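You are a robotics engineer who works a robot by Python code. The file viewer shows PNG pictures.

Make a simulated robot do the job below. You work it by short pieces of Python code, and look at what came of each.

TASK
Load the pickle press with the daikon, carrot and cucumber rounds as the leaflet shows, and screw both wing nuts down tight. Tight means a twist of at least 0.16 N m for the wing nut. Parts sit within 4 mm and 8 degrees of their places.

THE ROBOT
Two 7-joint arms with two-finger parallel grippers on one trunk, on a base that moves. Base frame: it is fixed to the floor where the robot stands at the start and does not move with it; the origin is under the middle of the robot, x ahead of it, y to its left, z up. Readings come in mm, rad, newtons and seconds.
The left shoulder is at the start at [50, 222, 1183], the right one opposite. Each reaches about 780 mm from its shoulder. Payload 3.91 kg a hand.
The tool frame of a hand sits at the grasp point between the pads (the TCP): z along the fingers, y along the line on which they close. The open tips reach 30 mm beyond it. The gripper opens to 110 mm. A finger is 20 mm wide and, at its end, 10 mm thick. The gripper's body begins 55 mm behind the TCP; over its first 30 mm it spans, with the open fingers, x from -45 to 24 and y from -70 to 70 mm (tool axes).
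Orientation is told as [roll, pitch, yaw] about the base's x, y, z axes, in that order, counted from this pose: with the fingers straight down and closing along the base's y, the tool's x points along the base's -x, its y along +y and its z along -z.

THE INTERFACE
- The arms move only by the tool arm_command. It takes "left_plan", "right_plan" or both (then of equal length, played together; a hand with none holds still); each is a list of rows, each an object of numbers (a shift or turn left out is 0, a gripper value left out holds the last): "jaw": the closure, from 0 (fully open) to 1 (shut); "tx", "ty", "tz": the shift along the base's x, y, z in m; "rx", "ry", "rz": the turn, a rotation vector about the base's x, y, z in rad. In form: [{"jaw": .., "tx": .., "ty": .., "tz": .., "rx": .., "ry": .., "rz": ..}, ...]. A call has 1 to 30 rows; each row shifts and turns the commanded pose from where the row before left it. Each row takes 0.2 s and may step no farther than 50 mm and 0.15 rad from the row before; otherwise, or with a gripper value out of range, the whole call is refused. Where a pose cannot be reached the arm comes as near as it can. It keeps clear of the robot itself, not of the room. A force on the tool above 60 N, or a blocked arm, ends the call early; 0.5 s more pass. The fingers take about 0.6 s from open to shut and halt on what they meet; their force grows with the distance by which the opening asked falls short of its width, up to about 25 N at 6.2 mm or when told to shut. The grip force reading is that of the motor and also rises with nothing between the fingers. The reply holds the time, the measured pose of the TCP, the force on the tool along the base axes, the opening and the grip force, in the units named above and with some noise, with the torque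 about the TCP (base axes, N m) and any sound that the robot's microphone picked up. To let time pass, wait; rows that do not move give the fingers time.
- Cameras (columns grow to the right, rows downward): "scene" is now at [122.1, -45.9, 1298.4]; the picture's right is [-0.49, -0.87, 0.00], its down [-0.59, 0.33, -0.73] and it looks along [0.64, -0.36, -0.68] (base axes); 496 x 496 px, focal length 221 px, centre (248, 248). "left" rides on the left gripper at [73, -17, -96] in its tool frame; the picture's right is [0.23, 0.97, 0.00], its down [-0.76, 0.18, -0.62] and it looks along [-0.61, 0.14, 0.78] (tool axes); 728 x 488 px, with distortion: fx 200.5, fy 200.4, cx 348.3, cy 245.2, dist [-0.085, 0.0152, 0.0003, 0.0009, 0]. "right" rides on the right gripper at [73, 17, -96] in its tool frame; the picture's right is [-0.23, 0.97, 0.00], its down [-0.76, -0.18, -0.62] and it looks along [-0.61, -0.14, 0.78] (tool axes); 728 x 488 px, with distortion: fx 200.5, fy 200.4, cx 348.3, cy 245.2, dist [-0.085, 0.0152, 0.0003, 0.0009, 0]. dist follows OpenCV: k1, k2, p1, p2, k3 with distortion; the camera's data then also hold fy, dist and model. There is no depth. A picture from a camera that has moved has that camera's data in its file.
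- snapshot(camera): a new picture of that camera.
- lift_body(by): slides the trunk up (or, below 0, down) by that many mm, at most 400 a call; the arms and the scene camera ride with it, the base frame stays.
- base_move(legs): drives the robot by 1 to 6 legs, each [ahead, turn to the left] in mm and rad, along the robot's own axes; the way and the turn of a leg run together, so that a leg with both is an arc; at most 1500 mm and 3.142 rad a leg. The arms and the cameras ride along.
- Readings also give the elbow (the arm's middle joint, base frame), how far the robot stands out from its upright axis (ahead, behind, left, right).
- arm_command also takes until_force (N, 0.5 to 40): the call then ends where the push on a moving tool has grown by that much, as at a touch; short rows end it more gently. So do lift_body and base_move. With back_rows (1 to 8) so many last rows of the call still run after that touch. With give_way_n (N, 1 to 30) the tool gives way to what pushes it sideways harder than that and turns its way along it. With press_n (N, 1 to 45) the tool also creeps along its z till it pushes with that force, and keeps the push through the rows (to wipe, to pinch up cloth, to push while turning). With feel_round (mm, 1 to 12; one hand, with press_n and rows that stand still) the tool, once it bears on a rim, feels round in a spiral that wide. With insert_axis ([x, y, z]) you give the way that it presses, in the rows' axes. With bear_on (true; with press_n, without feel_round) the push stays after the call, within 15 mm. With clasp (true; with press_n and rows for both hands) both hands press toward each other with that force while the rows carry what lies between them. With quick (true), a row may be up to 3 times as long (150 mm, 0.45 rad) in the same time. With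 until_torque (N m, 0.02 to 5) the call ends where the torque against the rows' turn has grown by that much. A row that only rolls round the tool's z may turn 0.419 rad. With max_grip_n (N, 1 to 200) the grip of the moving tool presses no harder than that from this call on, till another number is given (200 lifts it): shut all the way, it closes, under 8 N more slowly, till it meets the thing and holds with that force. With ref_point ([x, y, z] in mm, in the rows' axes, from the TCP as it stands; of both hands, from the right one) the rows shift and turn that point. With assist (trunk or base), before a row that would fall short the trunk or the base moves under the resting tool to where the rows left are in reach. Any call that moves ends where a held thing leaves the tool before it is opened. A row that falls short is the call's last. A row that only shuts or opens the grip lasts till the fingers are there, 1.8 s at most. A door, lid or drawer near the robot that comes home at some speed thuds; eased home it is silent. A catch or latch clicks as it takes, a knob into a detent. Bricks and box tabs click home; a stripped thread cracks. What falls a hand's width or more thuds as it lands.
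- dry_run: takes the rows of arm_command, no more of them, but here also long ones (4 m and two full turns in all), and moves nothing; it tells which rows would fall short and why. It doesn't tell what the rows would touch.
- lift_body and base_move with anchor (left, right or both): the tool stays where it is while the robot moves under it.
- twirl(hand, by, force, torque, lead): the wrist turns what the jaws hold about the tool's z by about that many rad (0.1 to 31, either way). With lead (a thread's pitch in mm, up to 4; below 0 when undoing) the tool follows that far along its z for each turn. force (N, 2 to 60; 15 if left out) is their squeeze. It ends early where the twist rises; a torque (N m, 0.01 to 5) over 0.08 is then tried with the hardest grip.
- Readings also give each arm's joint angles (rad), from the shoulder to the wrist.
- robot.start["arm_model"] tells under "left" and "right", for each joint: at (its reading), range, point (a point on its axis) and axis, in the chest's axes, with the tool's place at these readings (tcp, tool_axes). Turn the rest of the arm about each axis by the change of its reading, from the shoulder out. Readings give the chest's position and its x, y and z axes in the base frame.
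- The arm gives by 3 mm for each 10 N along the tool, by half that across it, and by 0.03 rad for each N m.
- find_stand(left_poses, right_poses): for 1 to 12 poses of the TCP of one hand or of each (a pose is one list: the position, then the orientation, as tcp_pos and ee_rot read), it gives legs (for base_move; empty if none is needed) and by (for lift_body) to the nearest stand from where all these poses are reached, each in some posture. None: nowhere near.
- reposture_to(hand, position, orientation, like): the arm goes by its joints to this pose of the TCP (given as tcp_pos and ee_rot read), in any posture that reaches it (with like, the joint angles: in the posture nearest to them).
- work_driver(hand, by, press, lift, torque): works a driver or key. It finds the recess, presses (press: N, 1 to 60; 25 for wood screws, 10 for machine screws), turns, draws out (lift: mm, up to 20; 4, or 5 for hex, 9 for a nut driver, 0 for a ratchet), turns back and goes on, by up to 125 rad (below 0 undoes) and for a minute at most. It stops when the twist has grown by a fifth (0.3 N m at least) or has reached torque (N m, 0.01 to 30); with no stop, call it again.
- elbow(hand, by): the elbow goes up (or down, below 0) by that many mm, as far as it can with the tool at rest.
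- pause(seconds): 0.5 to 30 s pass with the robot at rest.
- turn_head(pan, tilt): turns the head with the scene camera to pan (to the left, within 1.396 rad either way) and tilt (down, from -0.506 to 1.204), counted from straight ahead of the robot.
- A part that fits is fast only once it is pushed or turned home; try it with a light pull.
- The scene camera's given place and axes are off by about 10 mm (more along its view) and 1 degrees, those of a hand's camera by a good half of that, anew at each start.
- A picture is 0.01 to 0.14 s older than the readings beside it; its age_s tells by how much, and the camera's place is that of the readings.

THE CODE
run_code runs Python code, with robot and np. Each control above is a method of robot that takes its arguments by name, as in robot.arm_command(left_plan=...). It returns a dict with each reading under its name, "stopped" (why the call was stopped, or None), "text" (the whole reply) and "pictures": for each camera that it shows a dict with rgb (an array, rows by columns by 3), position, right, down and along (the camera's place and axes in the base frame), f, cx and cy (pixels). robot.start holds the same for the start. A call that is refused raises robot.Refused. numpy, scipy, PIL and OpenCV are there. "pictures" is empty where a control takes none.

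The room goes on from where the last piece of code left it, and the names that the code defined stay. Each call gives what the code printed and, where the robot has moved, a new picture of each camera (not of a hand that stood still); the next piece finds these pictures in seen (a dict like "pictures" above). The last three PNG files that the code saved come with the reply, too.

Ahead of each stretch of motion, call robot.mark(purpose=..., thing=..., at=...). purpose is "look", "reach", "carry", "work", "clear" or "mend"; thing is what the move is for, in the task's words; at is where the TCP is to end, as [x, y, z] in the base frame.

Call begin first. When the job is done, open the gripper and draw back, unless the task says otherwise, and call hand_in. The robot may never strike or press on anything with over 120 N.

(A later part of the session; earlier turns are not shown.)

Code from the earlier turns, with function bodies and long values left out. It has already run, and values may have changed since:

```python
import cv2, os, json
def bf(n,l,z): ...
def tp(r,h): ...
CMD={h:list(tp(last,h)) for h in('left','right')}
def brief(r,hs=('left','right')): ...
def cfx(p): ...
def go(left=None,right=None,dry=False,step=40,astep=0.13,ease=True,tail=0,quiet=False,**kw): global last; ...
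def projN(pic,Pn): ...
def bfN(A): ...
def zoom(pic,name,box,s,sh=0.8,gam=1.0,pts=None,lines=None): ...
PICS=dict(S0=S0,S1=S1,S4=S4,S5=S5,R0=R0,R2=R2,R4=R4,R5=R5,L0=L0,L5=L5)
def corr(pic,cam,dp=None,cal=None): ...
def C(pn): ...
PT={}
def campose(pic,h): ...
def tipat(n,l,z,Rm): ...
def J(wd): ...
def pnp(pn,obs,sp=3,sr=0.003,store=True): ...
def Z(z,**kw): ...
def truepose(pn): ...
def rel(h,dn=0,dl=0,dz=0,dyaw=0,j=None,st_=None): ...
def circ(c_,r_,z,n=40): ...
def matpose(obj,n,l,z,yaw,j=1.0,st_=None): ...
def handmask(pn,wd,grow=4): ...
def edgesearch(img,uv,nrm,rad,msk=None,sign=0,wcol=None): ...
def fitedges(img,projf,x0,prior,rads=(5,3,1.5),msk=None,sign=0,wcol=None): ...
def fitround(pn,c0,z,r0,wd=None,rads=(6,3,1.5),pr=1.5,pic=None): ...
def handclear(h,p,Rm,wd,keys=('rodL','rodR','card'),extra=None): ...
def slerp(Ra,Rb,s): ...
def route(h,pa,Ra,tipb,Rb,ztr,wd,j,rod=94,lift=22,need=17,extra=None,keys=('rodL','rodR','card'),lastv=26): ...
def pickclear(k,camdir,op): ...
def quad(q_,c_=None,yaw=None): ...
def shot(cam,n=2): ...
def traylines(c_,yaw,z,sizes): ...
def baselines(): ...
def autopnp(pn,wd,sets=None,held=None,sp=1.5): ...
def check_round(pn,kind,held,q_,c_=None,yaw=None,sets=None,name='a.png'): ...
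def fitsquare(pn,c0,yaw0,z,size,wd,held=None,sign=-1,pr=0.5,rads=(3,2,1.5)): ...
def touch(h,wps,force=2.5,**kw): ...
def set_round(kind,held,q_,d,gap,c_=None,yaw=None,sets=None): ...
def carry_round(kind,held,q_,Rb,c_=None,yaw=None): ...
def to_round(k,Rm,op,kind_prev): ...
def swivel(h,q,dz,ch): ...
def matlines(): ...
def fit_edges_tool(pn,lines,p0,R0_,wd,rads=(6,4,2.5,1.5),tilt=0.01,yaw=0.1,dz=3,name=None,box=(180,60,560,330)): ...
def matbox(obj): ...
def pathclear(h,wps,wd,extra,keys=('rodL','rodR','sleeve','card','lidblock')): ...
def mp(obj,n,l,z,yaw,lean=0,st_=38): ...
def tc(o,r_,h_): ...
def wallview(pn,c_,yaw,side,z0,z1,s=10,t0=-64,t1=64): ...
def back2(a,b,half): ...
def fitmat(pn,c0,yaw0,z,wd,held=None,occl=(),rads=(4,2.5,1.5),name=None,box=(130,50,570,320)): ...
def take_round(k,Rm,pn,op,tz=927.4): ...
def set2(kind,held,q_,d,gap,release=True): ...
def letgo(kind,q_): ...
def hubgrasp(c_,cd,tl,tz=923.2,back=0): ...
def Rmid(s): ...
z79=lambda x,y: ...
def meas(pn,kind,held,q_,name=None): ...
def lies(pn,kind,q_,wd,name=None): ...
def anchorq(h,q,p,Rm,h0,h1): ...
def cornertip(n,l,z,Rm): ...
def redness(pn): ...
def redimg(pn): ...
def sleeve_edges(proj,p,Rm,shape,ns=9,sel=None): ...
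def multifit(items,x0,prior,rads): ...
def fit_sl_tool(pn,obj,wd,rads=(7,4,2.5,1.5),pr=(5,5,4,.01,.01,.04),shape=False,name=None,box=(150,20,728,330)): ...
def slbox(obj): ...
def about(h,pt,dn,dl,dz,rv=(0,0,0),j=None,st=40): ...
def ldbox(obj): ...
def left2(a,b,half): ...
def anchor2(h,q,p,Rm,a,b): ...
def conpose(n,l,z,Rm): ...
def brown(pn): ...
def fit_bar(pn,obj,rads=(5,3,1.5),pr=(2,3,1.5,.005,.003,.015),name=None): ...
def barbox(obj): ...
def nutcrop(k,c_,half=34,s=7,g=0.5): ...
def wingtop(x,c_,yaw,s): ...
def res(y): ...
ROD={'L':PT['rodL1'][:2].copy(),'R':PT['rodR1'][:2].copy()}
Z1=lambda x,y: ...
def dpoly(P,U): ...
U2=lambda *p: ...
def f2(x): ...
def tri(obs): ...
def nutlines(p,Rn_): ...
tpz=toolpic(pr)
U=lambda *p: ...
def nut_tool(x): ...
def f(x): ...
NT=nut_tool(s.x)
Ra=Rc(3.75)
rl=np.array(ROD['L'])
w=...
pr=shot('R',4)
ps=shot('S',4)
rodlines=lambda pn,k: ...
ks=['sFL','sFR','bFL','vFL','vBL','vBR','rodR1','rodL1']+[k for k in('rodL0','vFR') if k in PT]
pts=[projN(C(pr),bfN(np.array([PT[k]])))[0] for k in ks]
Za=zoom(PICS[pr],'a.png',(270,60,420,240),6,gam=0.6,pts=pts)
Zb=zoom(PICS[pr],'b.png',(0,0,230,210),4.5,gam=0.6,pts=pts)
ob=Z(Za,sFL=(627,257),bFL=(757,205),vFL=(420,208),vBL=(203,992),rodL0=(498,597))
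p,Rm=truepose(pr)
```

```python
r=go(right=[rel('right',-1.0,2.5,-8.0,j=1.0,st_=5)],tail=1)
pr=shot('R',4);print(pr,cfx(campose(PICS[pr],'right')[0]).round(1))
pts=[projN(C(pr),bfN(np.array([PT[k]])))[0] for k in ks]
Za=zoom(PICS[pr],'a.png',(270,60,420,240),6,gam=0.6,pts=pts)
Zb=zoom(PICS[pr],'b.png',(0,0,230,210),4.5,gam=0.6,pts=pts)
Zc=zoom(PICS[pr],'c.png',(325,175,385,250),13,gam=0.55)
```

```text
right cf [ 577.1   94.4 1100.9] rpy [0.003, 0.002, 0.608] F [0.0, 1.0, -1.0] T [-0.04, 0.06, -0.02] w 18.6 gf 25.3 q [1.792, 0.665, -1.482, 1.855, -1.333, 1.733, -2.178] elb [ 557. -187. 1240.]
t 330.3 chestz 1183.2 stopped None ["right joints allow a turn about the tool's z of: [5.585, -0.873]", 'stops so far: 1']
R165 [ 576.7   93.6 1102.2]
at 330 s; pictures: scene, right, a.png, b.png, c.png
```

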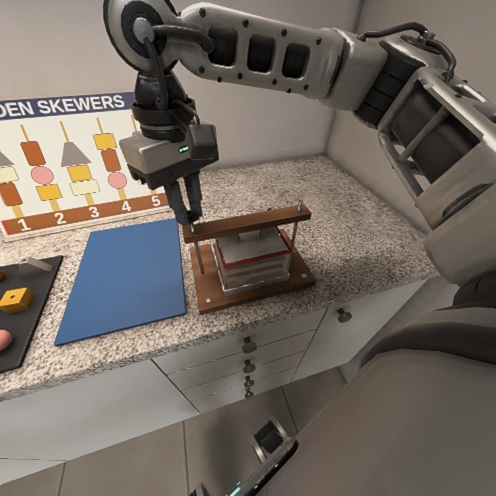

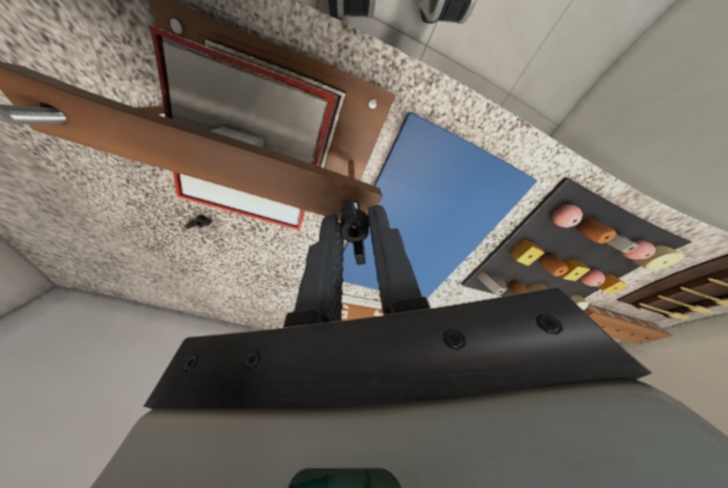

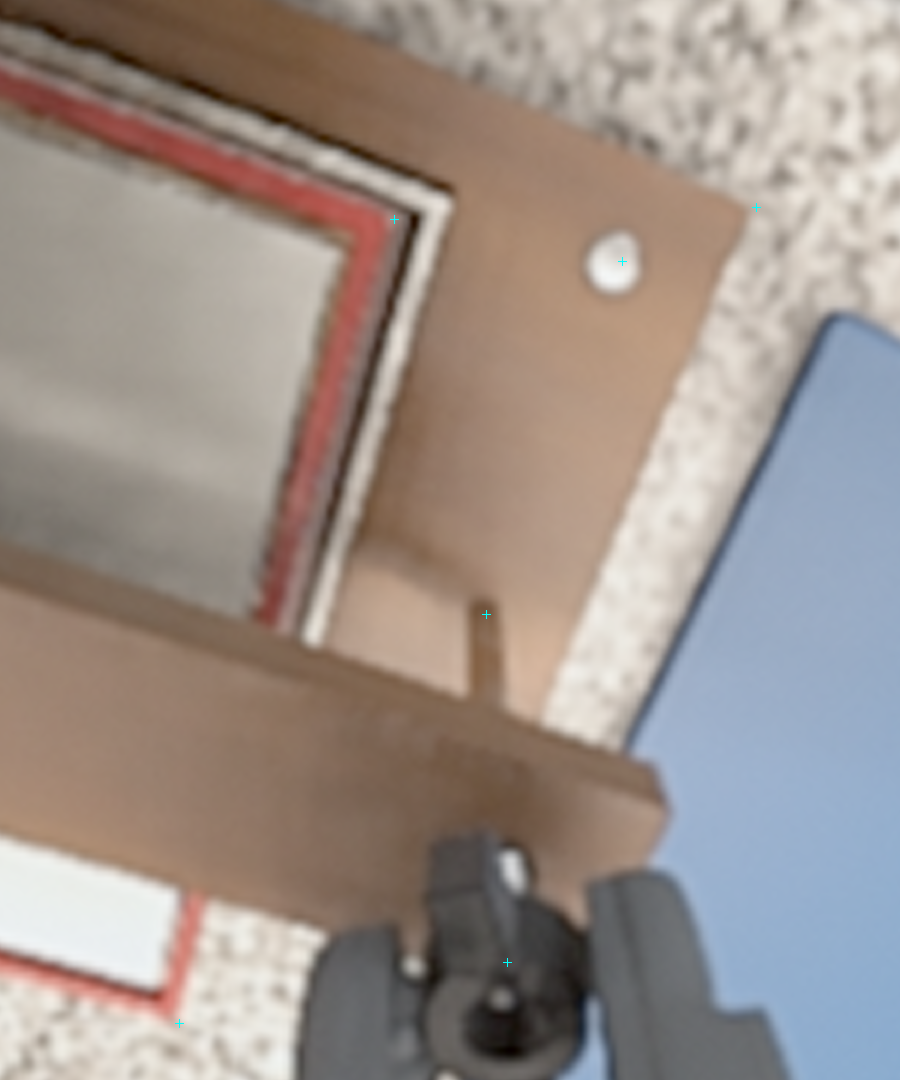

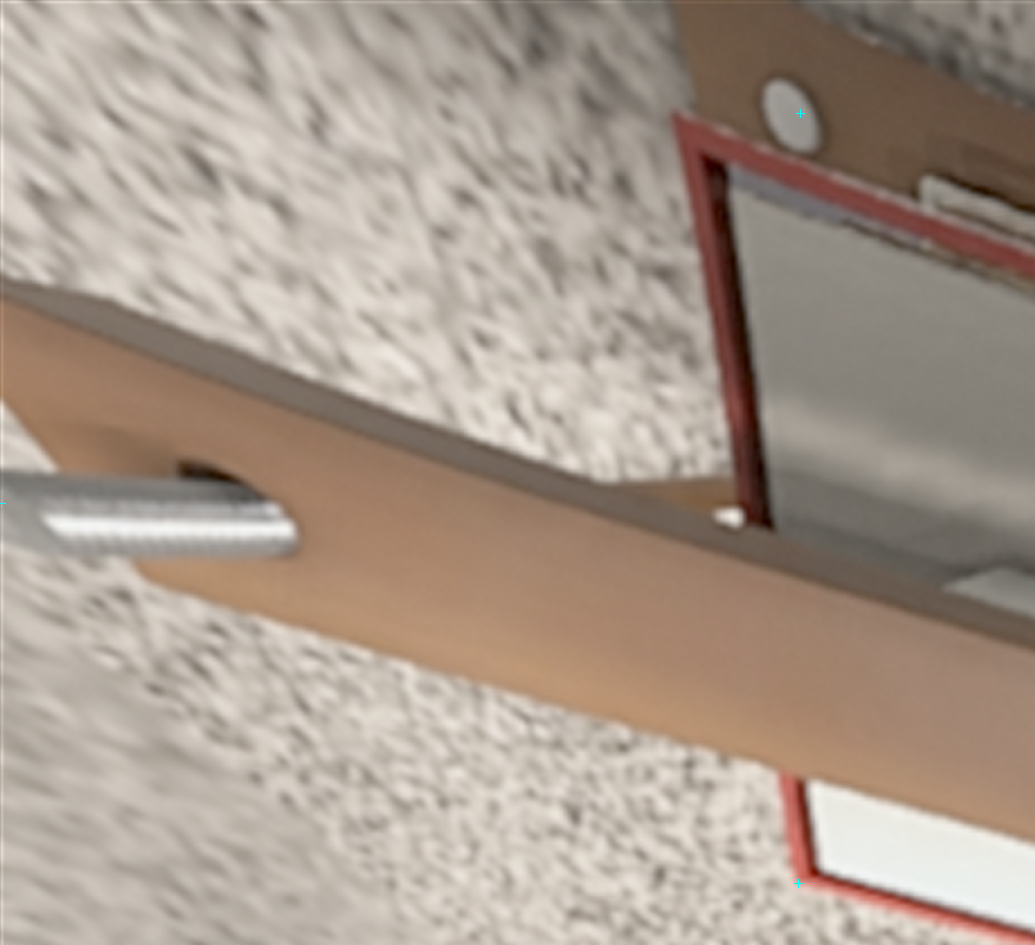

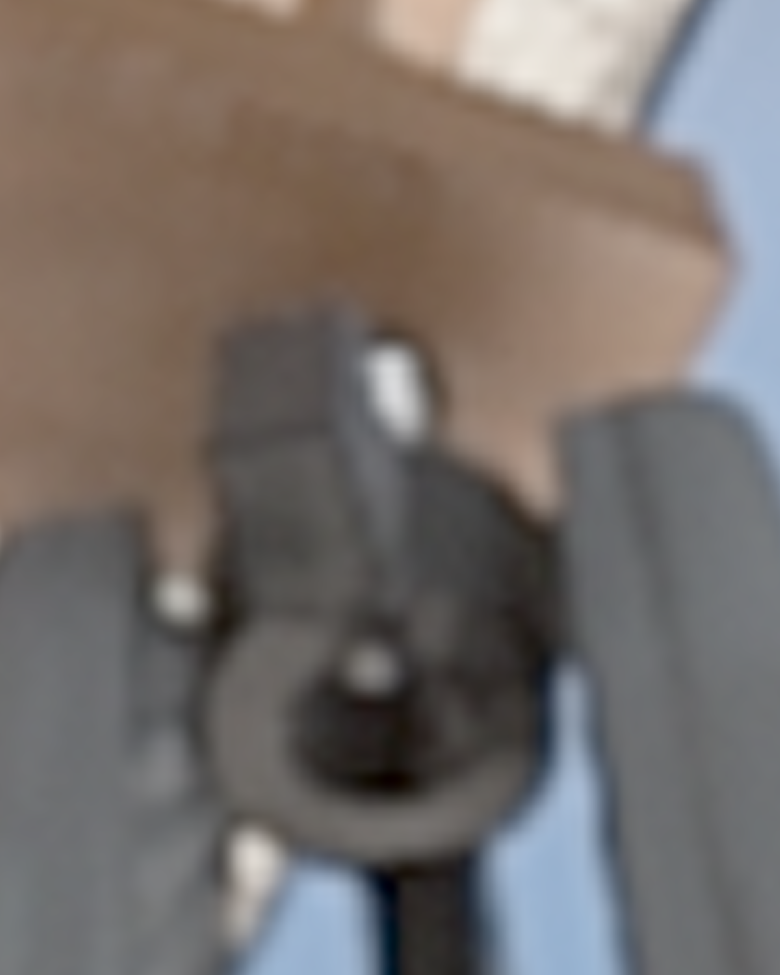

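```python
ob=Z(Za,sFL=(613,264),bFL=(748,208),vFL=(394,212),vBL=(172,1018),rodL0=(484,612));ob.update(Z(Zb,sFR=(792,115),vBR=(797,880)))
pnp(pr,ob,store=False)
p,Rm=truepose(pr);print('tcp',cfx(p).round(1),'nut base',cfx(p+Rm@NT[0]).round(1),'z axis',np.degrees(cfx(Rm[:,2]))[:2].round(2))
print('rod top in tool',(Rm.T@(bf(*ROD['L'],1068)-p)).round(1),'nut',NT[0].round(1))
zoom(PICS[pr],'a.png',(325,175,385,250),13,gam=0.55,lines=rodlines(pr,'L')+[projN(C(pr),bfN(circ(ROD['L'],4,1065)))]+[projN(tpz,l) for l in nutlines(*NT)[2:3]])
ps=shot('S',4);Zs=zoom(PICS[ps],'c.png',(165,195,220,250),15,gam=0.7)
```

```text
R165 dp [0.64 0.15 1.36] [0.2  0.21 0.  ] res {'sFL': 0.7, 'bFL': 0.4, 'vFL': 1.2, 'vBL': 0.6, 'rodL0': 0.5, 'sFR': 1.2, 'vBR': 0.5}
tcp [ 577.    94.  1103.4] nut base [ 576.5   93.3 1072.6] z axis [-0.45  0.35]
rod top in tool [-0.1 -0.5 35.4] nut [ 0.7 -0.6 30.8]
at 330 s; pictures: a.png, c.png
```

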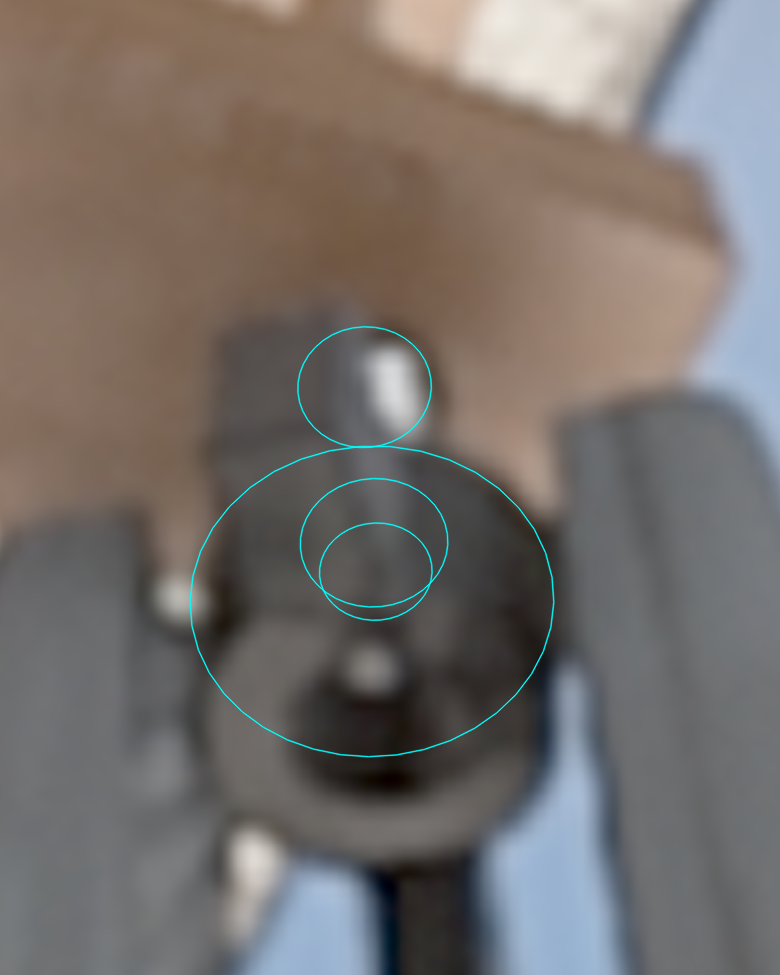

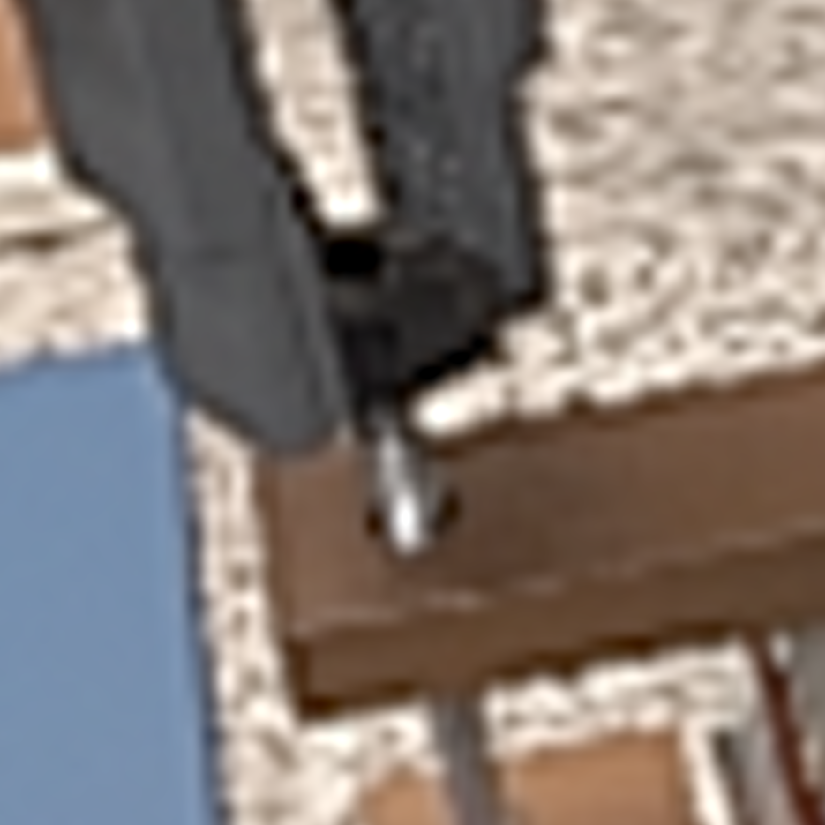

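```python
r=touch('right',[rel('right',0.35,0.3,-3,j=1.0,st_=1.5),rel('right',0.35,0.3,-13,j=1.0,st_=1.5)],2.5);brief(r,['right']);print(r['text'].split('\n')[-1])
pr=shot('R',4);print(pr,cfx(campose(PICS[pr],'right')[0]).round(1),cfx(CMD['right'][0]).round(1))
Zc=zoom(PICS[pr],'c.png',(325,175,385,275),10,gam=0.55,lines=[projN(tpz,l) for l in nutlines(*NT)[2:]])
ps=shot('S',4);Zs=zoom(PICS[ps],'b.png',(165,195,220,250),15,gam=0.7)
```

```text
right cf [ 577.5   95.2 1099. ] rpy [0.003, 0.002, 0.608] F [0.0, -0.8, 0.0] T [-0.03, -0.01, -0.01] w 18.6 gf 25.1 q [1.787, 0.663, -1.484, 1.855, -1.339, 1.731, -2.178] elb [ 560. -190. 1237.]
t 331.4 chestz 1183.2 stopped stopped in row 3 (right hand): the force on the tool changed by as much as was asked; the commanded pose now lies on the row's line, as far along as the tool got ["right joints allow a turn about the tool's z of: [5.585, -0.873]", 'stops so far: 1', "stopped in row 3 (right hand): the force on the tool changed by as much as was asked; the commanded pose now lies on the row's line, as far along as the tool got"]
stopped in row 3 (right hand): the force on the tool changed by as much as was asked; the commanded pose now lies on the row's line, as far along as the tool got
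R167 [ 576.6   95.8 1099. ] [ 576.4   96.7 1099.1]
at 331 s; pictures: scene, c.png, b.png
```

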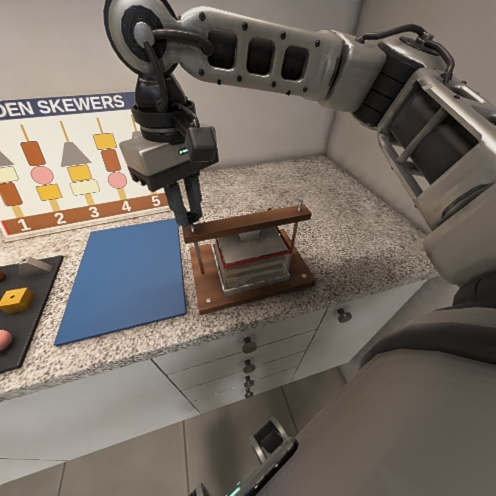

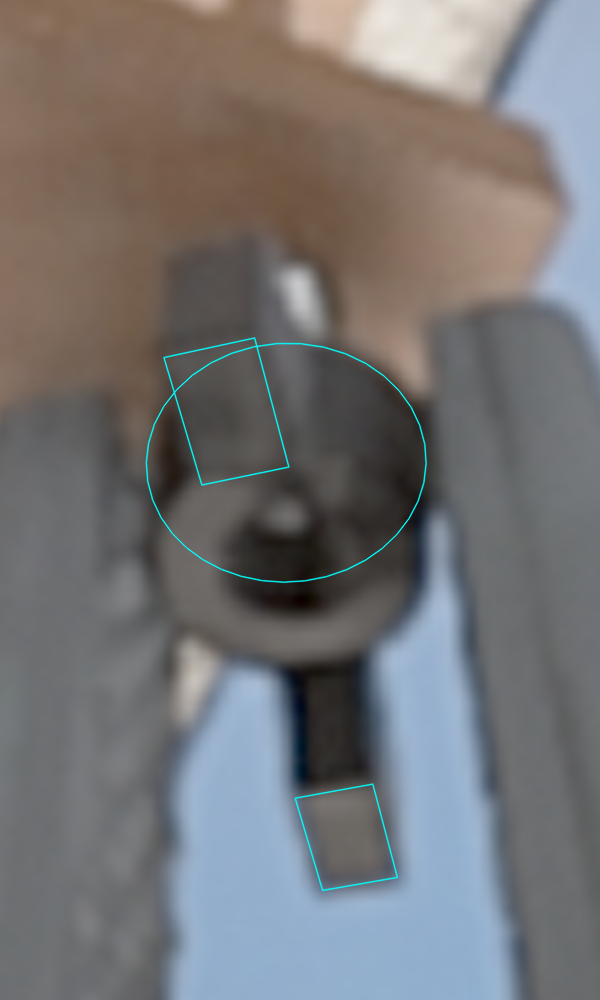

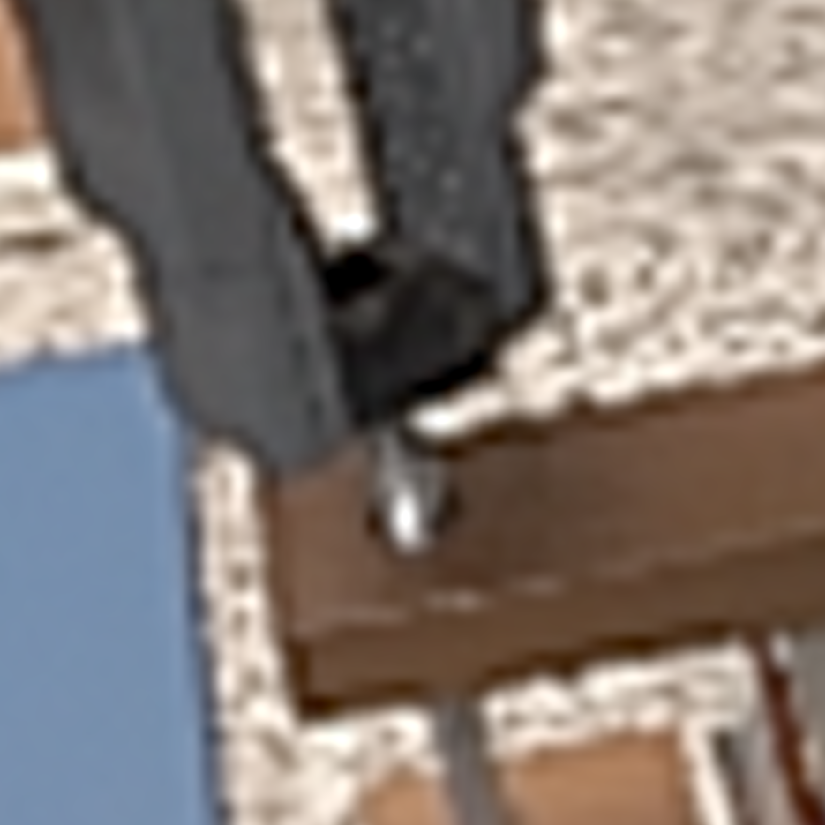

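```python
def relpose(pa,pb,box_list,prior=None):
    # pose change of the right camera between two pictures, from landmark patches matched by correlation
    out={}
    A=cv2.cvtColor(PICS[pa]['rgb'].astype(np.uint8),cv2.COLOR_RGB2GRAY).astype(np.float32);B=cv2.cvtColor(PICS[pb]['rgb'].astype(np.uint8),cv2.COLOR_RGB2GRAY).astype(np.float32)
    for k,u in box_list.items():
        g=projN(C(pb),bfN(np.array([PT[k]])))[0]-projN(corr(PICS[pa],'R'),bfN(np.array([PT[k]])))[0]
        S=8;cut=lambda I,c,h:cv2.warpAffine(I,np.array([[S,0,-(c[0]-h)*S],[0,S,-(c[1]-h)*S]],float),(2*h*S,2*h*S),flags=cv2.INTER_CUBIC)
        T=cut(A,u,7);W=cut(B,np.array(u)+g,12);m=cv2.matchTemplate(W,T,cv2.TM_CCOEFF_NORMED);y,x=np.unravel_index(m.argmax(),m.shape)
        out[k]=tuple(np.array(u)+g+np.array([x,y])/S-5)
    return out
ob2=relpose('R165',pr,ob);pnp(pr,ob2,store=False)
p,Rm=truepose(pr);print('tcp',cfx(p).round(1),'nut base',cfx(p+Rm@NT[0]).round(1),'z axis',np.degrees(cfx(Rm[:,2]))[:2].round(2))
print('rod top in tool',(Rm.T@(bf(*ROD['L'],1068)-p)).round(1),'nut',NT[0].round(1))
zoom(PICS[pr],'a.png',(335,190,375,245),20,gam=0.5,sh=0.5)
zoom(PICS['R165'],'b.png',(335,190,375,245),20,gam=0.5,sh=0.5)
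```

```text
R167 dp [ 1.17 -1.83  2.15] [0.23 0.19 0.14] res {'sFL': 1.0, 'bFL': 0.4, 'vFL': 1.3, 'vBL': 0.5, 'rodL0': 0.5, 'sFR': 1.2, 'vBR': 0.6}
tcp [ 577.4   94.5 1101.1] nut base [ 577.    93.8 1070.3] z axis [-0.4   0.36]
rod top in tool [ 0.6 -0.6 33. ] nut [ 0.7 -0.6 30.8]
at 331 s; pictures: a.png, b.png
```

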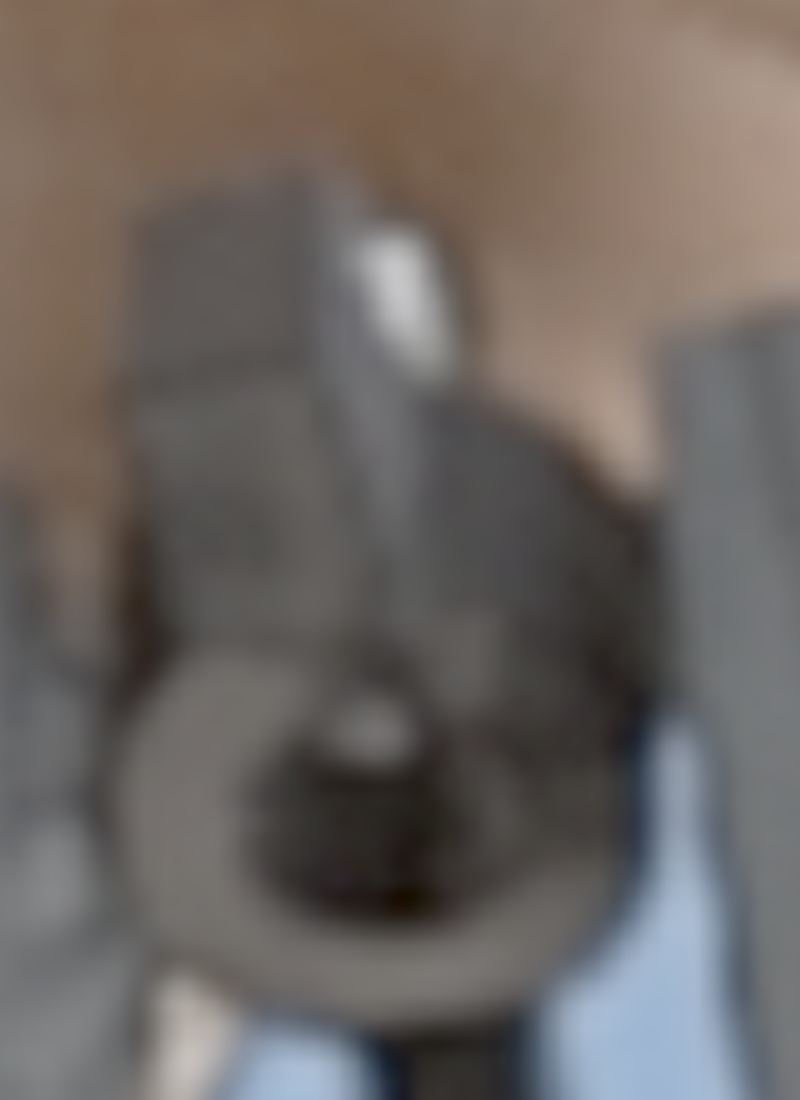

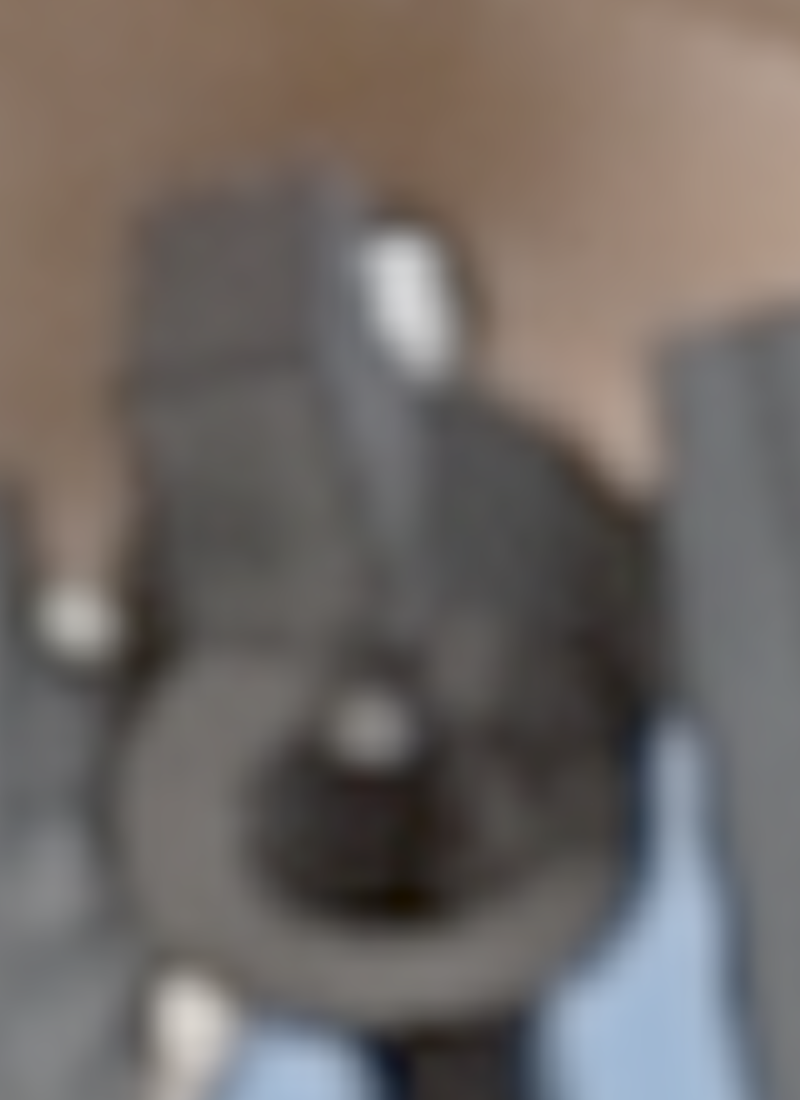

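```python
robot.mark(purpose='work',thing='left wing nut',at=[float(v) for v in bf(577,94,1077)])
r=robot.arm_command(right_plan=[dict(tz=0.0)]*5,press_n=4);last=r;brief(r,['right']);print(r.get('right_mean force'))
prev=pr;obp=ob2
pr=shot('R',4);ob2=relpose(prev,pr,obp);pnp(pr,ob2,store=False)
p,Rm=truepose(pr);print('tcp',cfx(p).round(1),'nut base',cfx(p+Rm@NT[0]).round(1),'z axis',np.degrees(cfx(Rm[:,2]))[:2].round(2))
print('rod top in tool',(Rm.T@(bf(*ROD['L'],1068)-p)).round(1),'nut',NT[0].round(1))
Zc=zoom(PICS[pr],'c.png',(325,175,385,275),10,gam=0.55,lines=[projN(tpz,l) for l in nutlines(*NT)[2:]])
```

```text
right cf [ 577.6   95.5 1096.3] rpy [0.001, 0.0, 0.608] F [0.8, -1.0, 0.5] T [-0.06, 0.0, 0.0] w 18.6 gf 25.3 q [1.782, 0.663, -1.487, 1.859, -1.347, 1.726, -2.178] elb [ 559. -187. 1237.]
t 332.7 chestz 1183.2 stopped None ["right joints allow a turn about the tool's z of: [5.585, -0.873]", 'stops so far: 1']
[0.72, -1.11, 1.46]
R169 dp [ 0.82 -1.24  2.19] [0.3  0.17 0.14] res {'sFL': 1.0, 'bFL': 0.3, 'vFL': 1.1, 'vBL': 0.5, 'rodL0': 0.5, 'sFR': 1.4, 'vBR': 0.6}
tcp [ 577.9   94.5 1098.5] nut base [ 577.6   93.9 1067.8] z axis [-0.29  0.41]
rod top in tool [ 1.1 -0.3 30.5] nut [ 0.7 -0.6 30.8]
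at 333 s; pictures: scene, right, c.png
```

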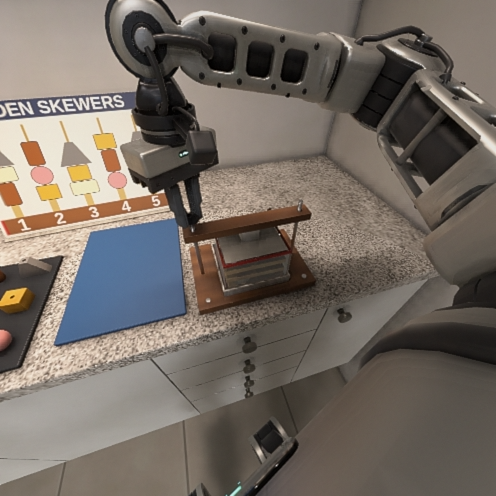

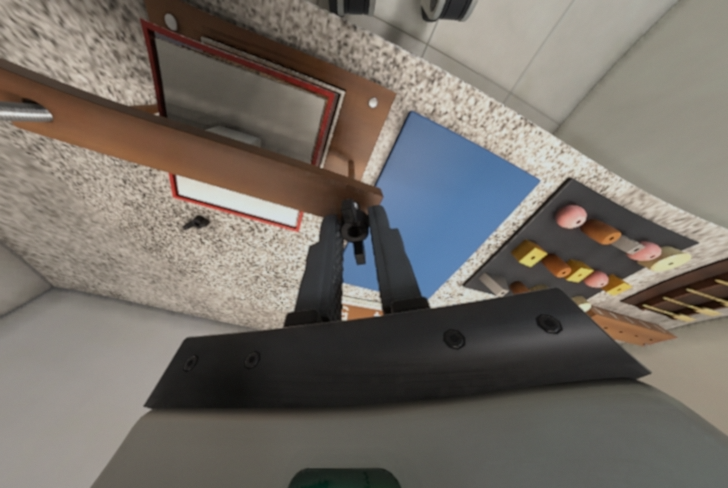

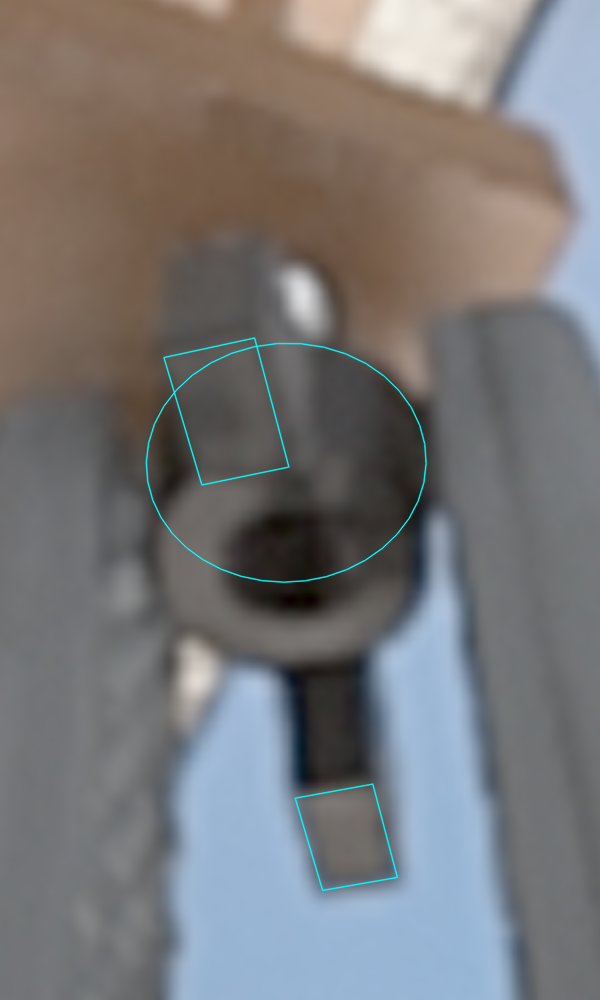

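```python
def st(r):
    p,Rm=tp(r,'right');Fm=r.get('right_mean force');x=cfx(Rm[:,0])
    return dict(t=r['time_s'],p=cfx(p).round(1).tolist(),cd=round(float(np.arctan2(x[1],x[0])),3),q7=r['right_joint angles'][6],F=cfx(np.array(r['right_force'])).round(1).tolist(),Fm=None if Fm is None else cfx(np.array(Fm)).round(2).tolist(),T=r['right_ft_torque'],w=r['right_grip_width'],stop=r['stopped'])
rows=[dict(rz=-0.15)]+[dict(rz=-0.3)]*14+[dict(rz=-0.15)]
print(robot.dry_run(right_plan=rows)['text'])
r=robot.arm_command(right_plan=rows+[dict(tz=0.0)]*3,press_n=4,until_torque=0.14);last=r;print(st(r));print(r['text'].split('stops so far')[-1])
pr=shot('R',4);print(pr,cfx(campose(PICS[pr],'right')[0]).round(1))
Zc=zoom(PICS[pr],'c.png',(305,175,405,275),9,gam=0.55,lines=[projN(tpz,l) for l in nutlines(*NT)[2:]])
```

```text
every row is in reach
{'t': 336.7, 'p': [575.8, 94.9, 1083.6], 'cd': -0.757, 'q7': 2.295, 'F': [-0.4, -2.5, 3.5], 'Fm': [0.16, -2.83, 4.54], 'T': [-0.05, 0.01, 0.06], 'w': 18.5, 'stop': None}
: 1
R170 [ 577.    95.6 1084. ]
at 337 s; pictures: scene, right, c.png
```

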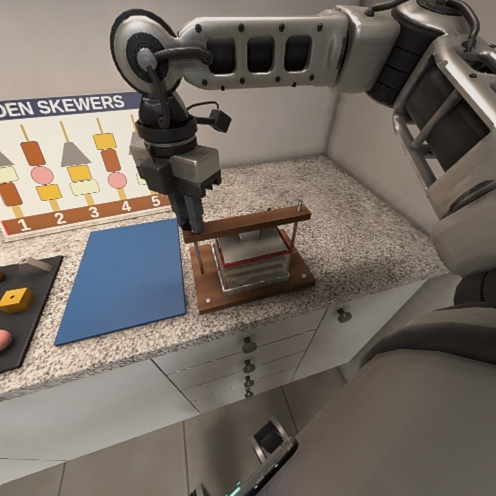

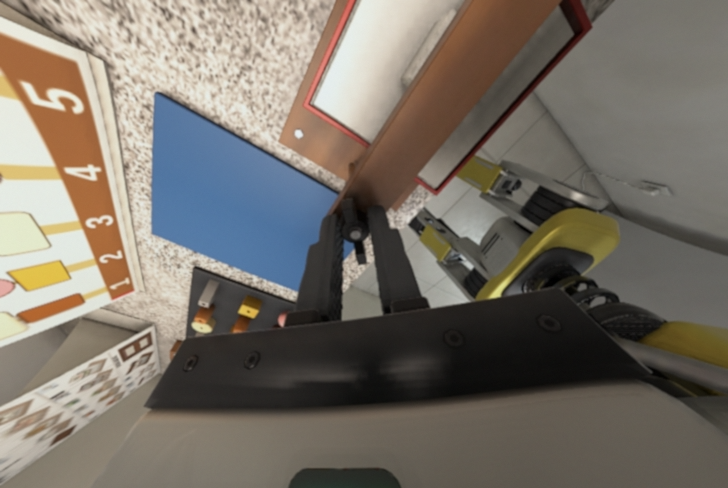

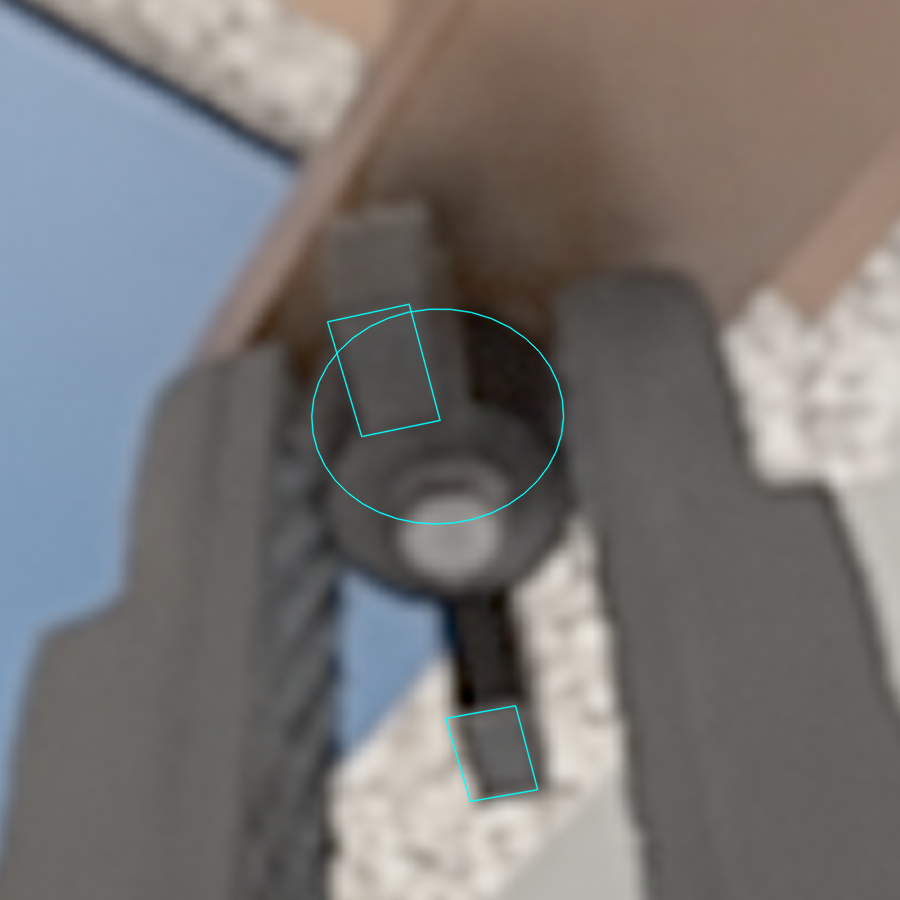

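```python
def row(dn=0,dl=0,dz=0,rz=0,j=None):
    d=bf(dn,dl,dz)/1000;o=dict(tx=float(d[0]),ty=float(d[1]),tz=float(d[2]),rz=float(rz))
    if j is not None:o['jaw']=float(j)
    return o
r=robot.arm_command(right_plan=[row(0,-0.2,1.3),row(0,-0.2,1.3)]+[row()]*3);last=r;print(st(r))
pr1=pr;pr=shot('R',4);print(pr,cfx(campose(PICS[pr],'right')[0]).round(1))
Zc=zoom(PICS[pr],'c.png',(305,175,405,275),9,gam=0.55,lines=[projN(tpz,l) for l in nutlines(*NT)[2:]])
```

```text
{'t': 337.8, 'p': [575.9, 94.8, 1083.6], 'cd': -0.754, 'q7': 2.292, 'F': [-0.1, 1.0, -5.4], 'Fm': [-0.09, 0.32, -5.36], 'T': [0.01, -0.04, -0.06], 'w': 18.5, 'stop': None}
R171 [ 577.2   95.6 1084.3]
at 338 s; pictures: scene, c.png
```

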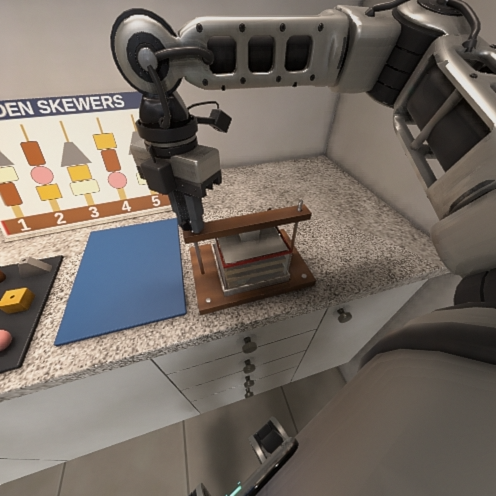

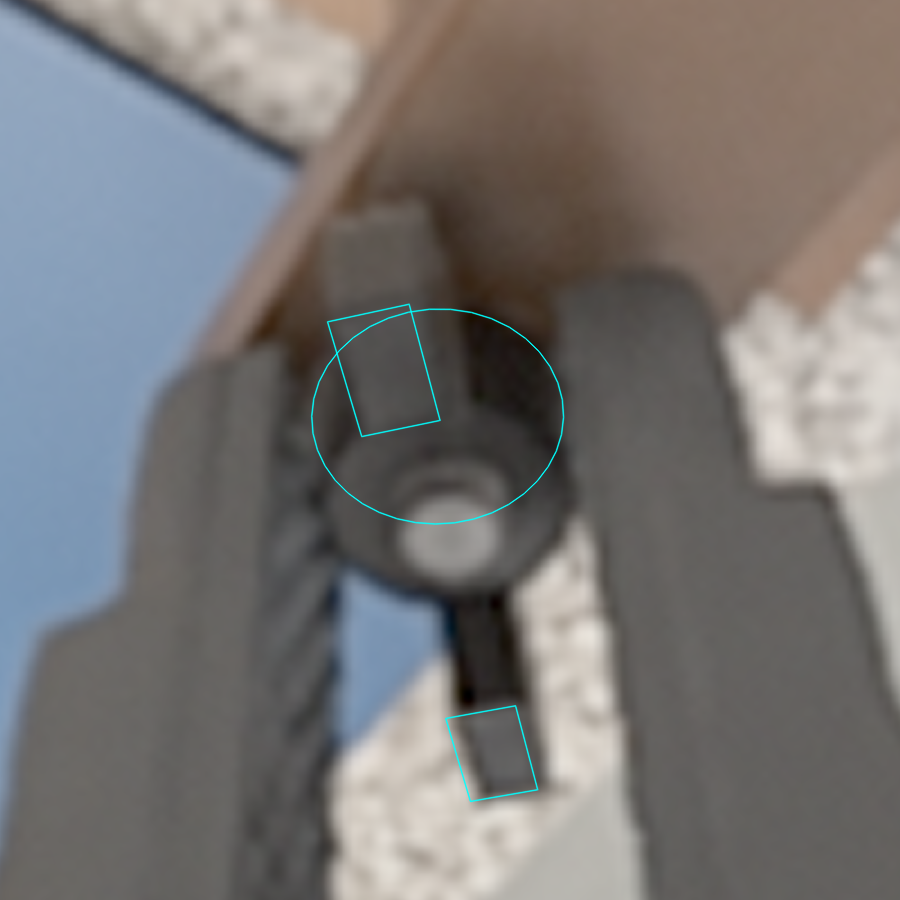

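```python
def regrip(back=np.pi,dn=0,dl=0,dz=0,pre=None,wd=51):
    global last
    n=int(np.ceil(back/0.41))
    rows=([pre] if pre else [])+[dict(jaw=J(wd))]+[row(dn/n,dl/n,dz/n,back/n) for _ in range(n)]+[dict(jaw=1.0)]
    r=robot.arm_command(right_plan=rows);last=r;return r
def stroke(by=np.pi,pitch=1.25,step=0.41,tail=2,dn=0,dl=0,dz=0,**kw):
    global last
    n=int(np.ceil(by/step))
    rows=[row(dn/n,dl/n,(dz-pitch*by/2/np.pi)/n,-by/n) for _ in range(n)]+[row()]*tail
    r=robot.arm_command(right_plan=rows,**kw);last=r;return r
print(robot.dry_run(right_plan=[row(rz=np.pi/8)]*8)['text'])
r=robot.arm_command(right_plan=[row(0,0,-1.4),dict(jaw=J(51))]);last=r;print(st(r))
pr=shot('R',4);Zc=zoom(PICS[pr],'c.png',(295,165,415,285),8,gam=0.55)
Za=zoom(PICS[pr],'a.png',(260,0,620,220),3,gam=0.7,pts=[projN(C(pr),bfN(np.array([PT[k]])))[0] for k in ('sBL','bBL','vBL','vFL','rodL0','rodL1')])
```

```text
every row is in reach
{'t': 338.7, 'p': [576.0, 94.9, 1083.9], 'cd': -0.754, 'q7': 2.292, 'F': [0.2, 0.3, -0.3], 'Fm': None, 'T': [0.0, -0.01, 0.02], 'w': 50.5, 'stop': None}
at 339 s; pictures: scene, right, c.png, a.png
```

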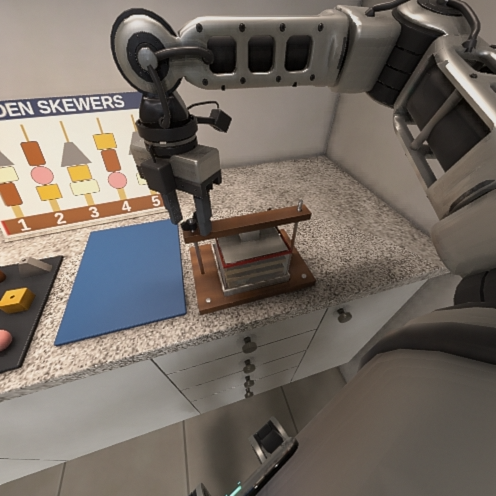

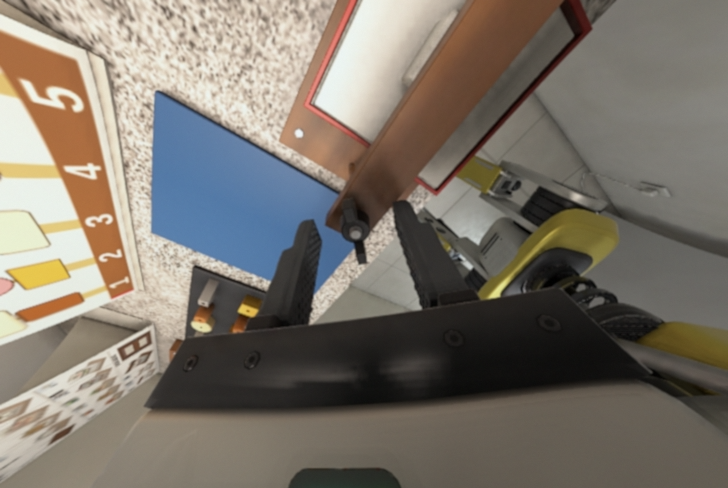

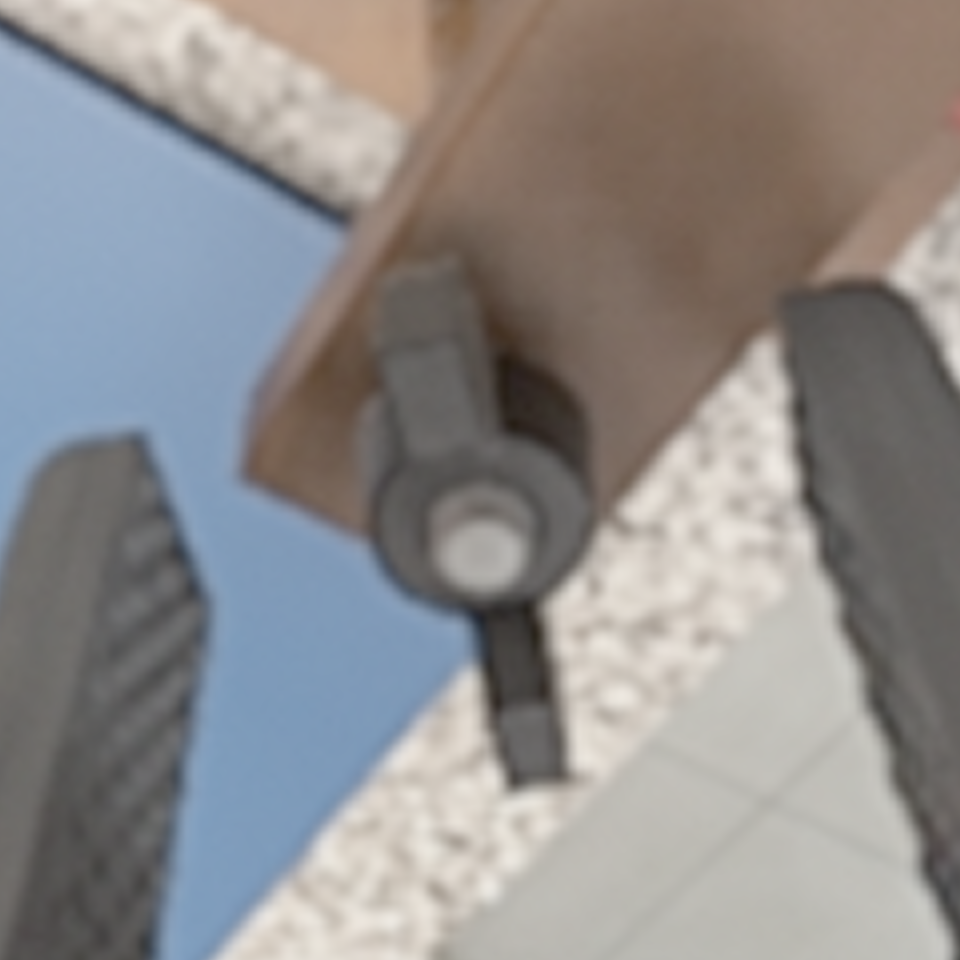

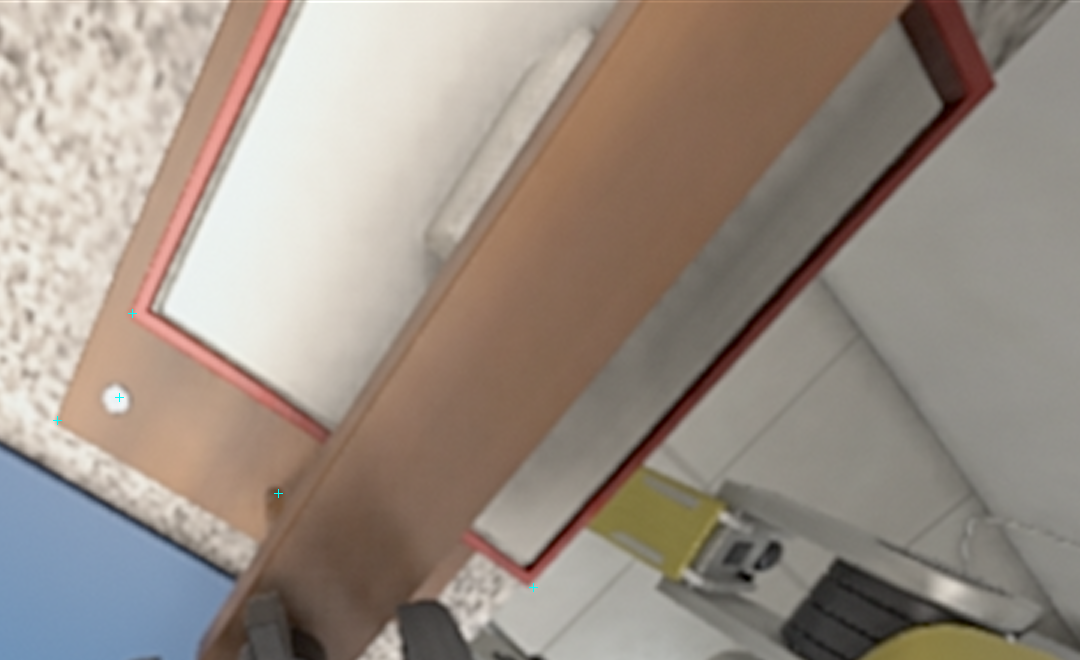

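```python
r=robot.arm_command(right_plan=[row(0,0,1.0/8,np.pi/8) for _ in range(8)]+[dict(jaw=1.0)]);last=r;print(st(r))
pr=shot('R',4);Zc=zoom(PICS[pr],'c.png',(295,165,415,285),8,gam=0.55)
r=stroke(pitch=1.25,tail=3,until_torque=0.1);print(st(r))
ps=shot('S',4);Zs=zoom(PICS[ps],'b.png',(165,200,220,255),15,gam=0.7)
```

```text
{'t': 341.3, 'p': [577.5, 95.0, 1085.5], 'cd': 2.391, 'q7': -0.813, 'F': [-0.5, -0.0, -0.4], 'Fm': None, 'T': [0.0, 0.06, -0.03], 'w': 18.3, 'stop': None}
{'t': 343.6, 'p': [579.4, 94.2, 1084.7], 'cd': -0.753, 'q7': 2.292, 'F': [1.7, -3.4, 1.6], 'Fm': [1.44, -3.18, 2.2], 'T': [-0.05, -0.06, 0.02], 'w': 18.3, 'stop': None}
at 344 s; pictures: scene, right, c.png, b.png
```

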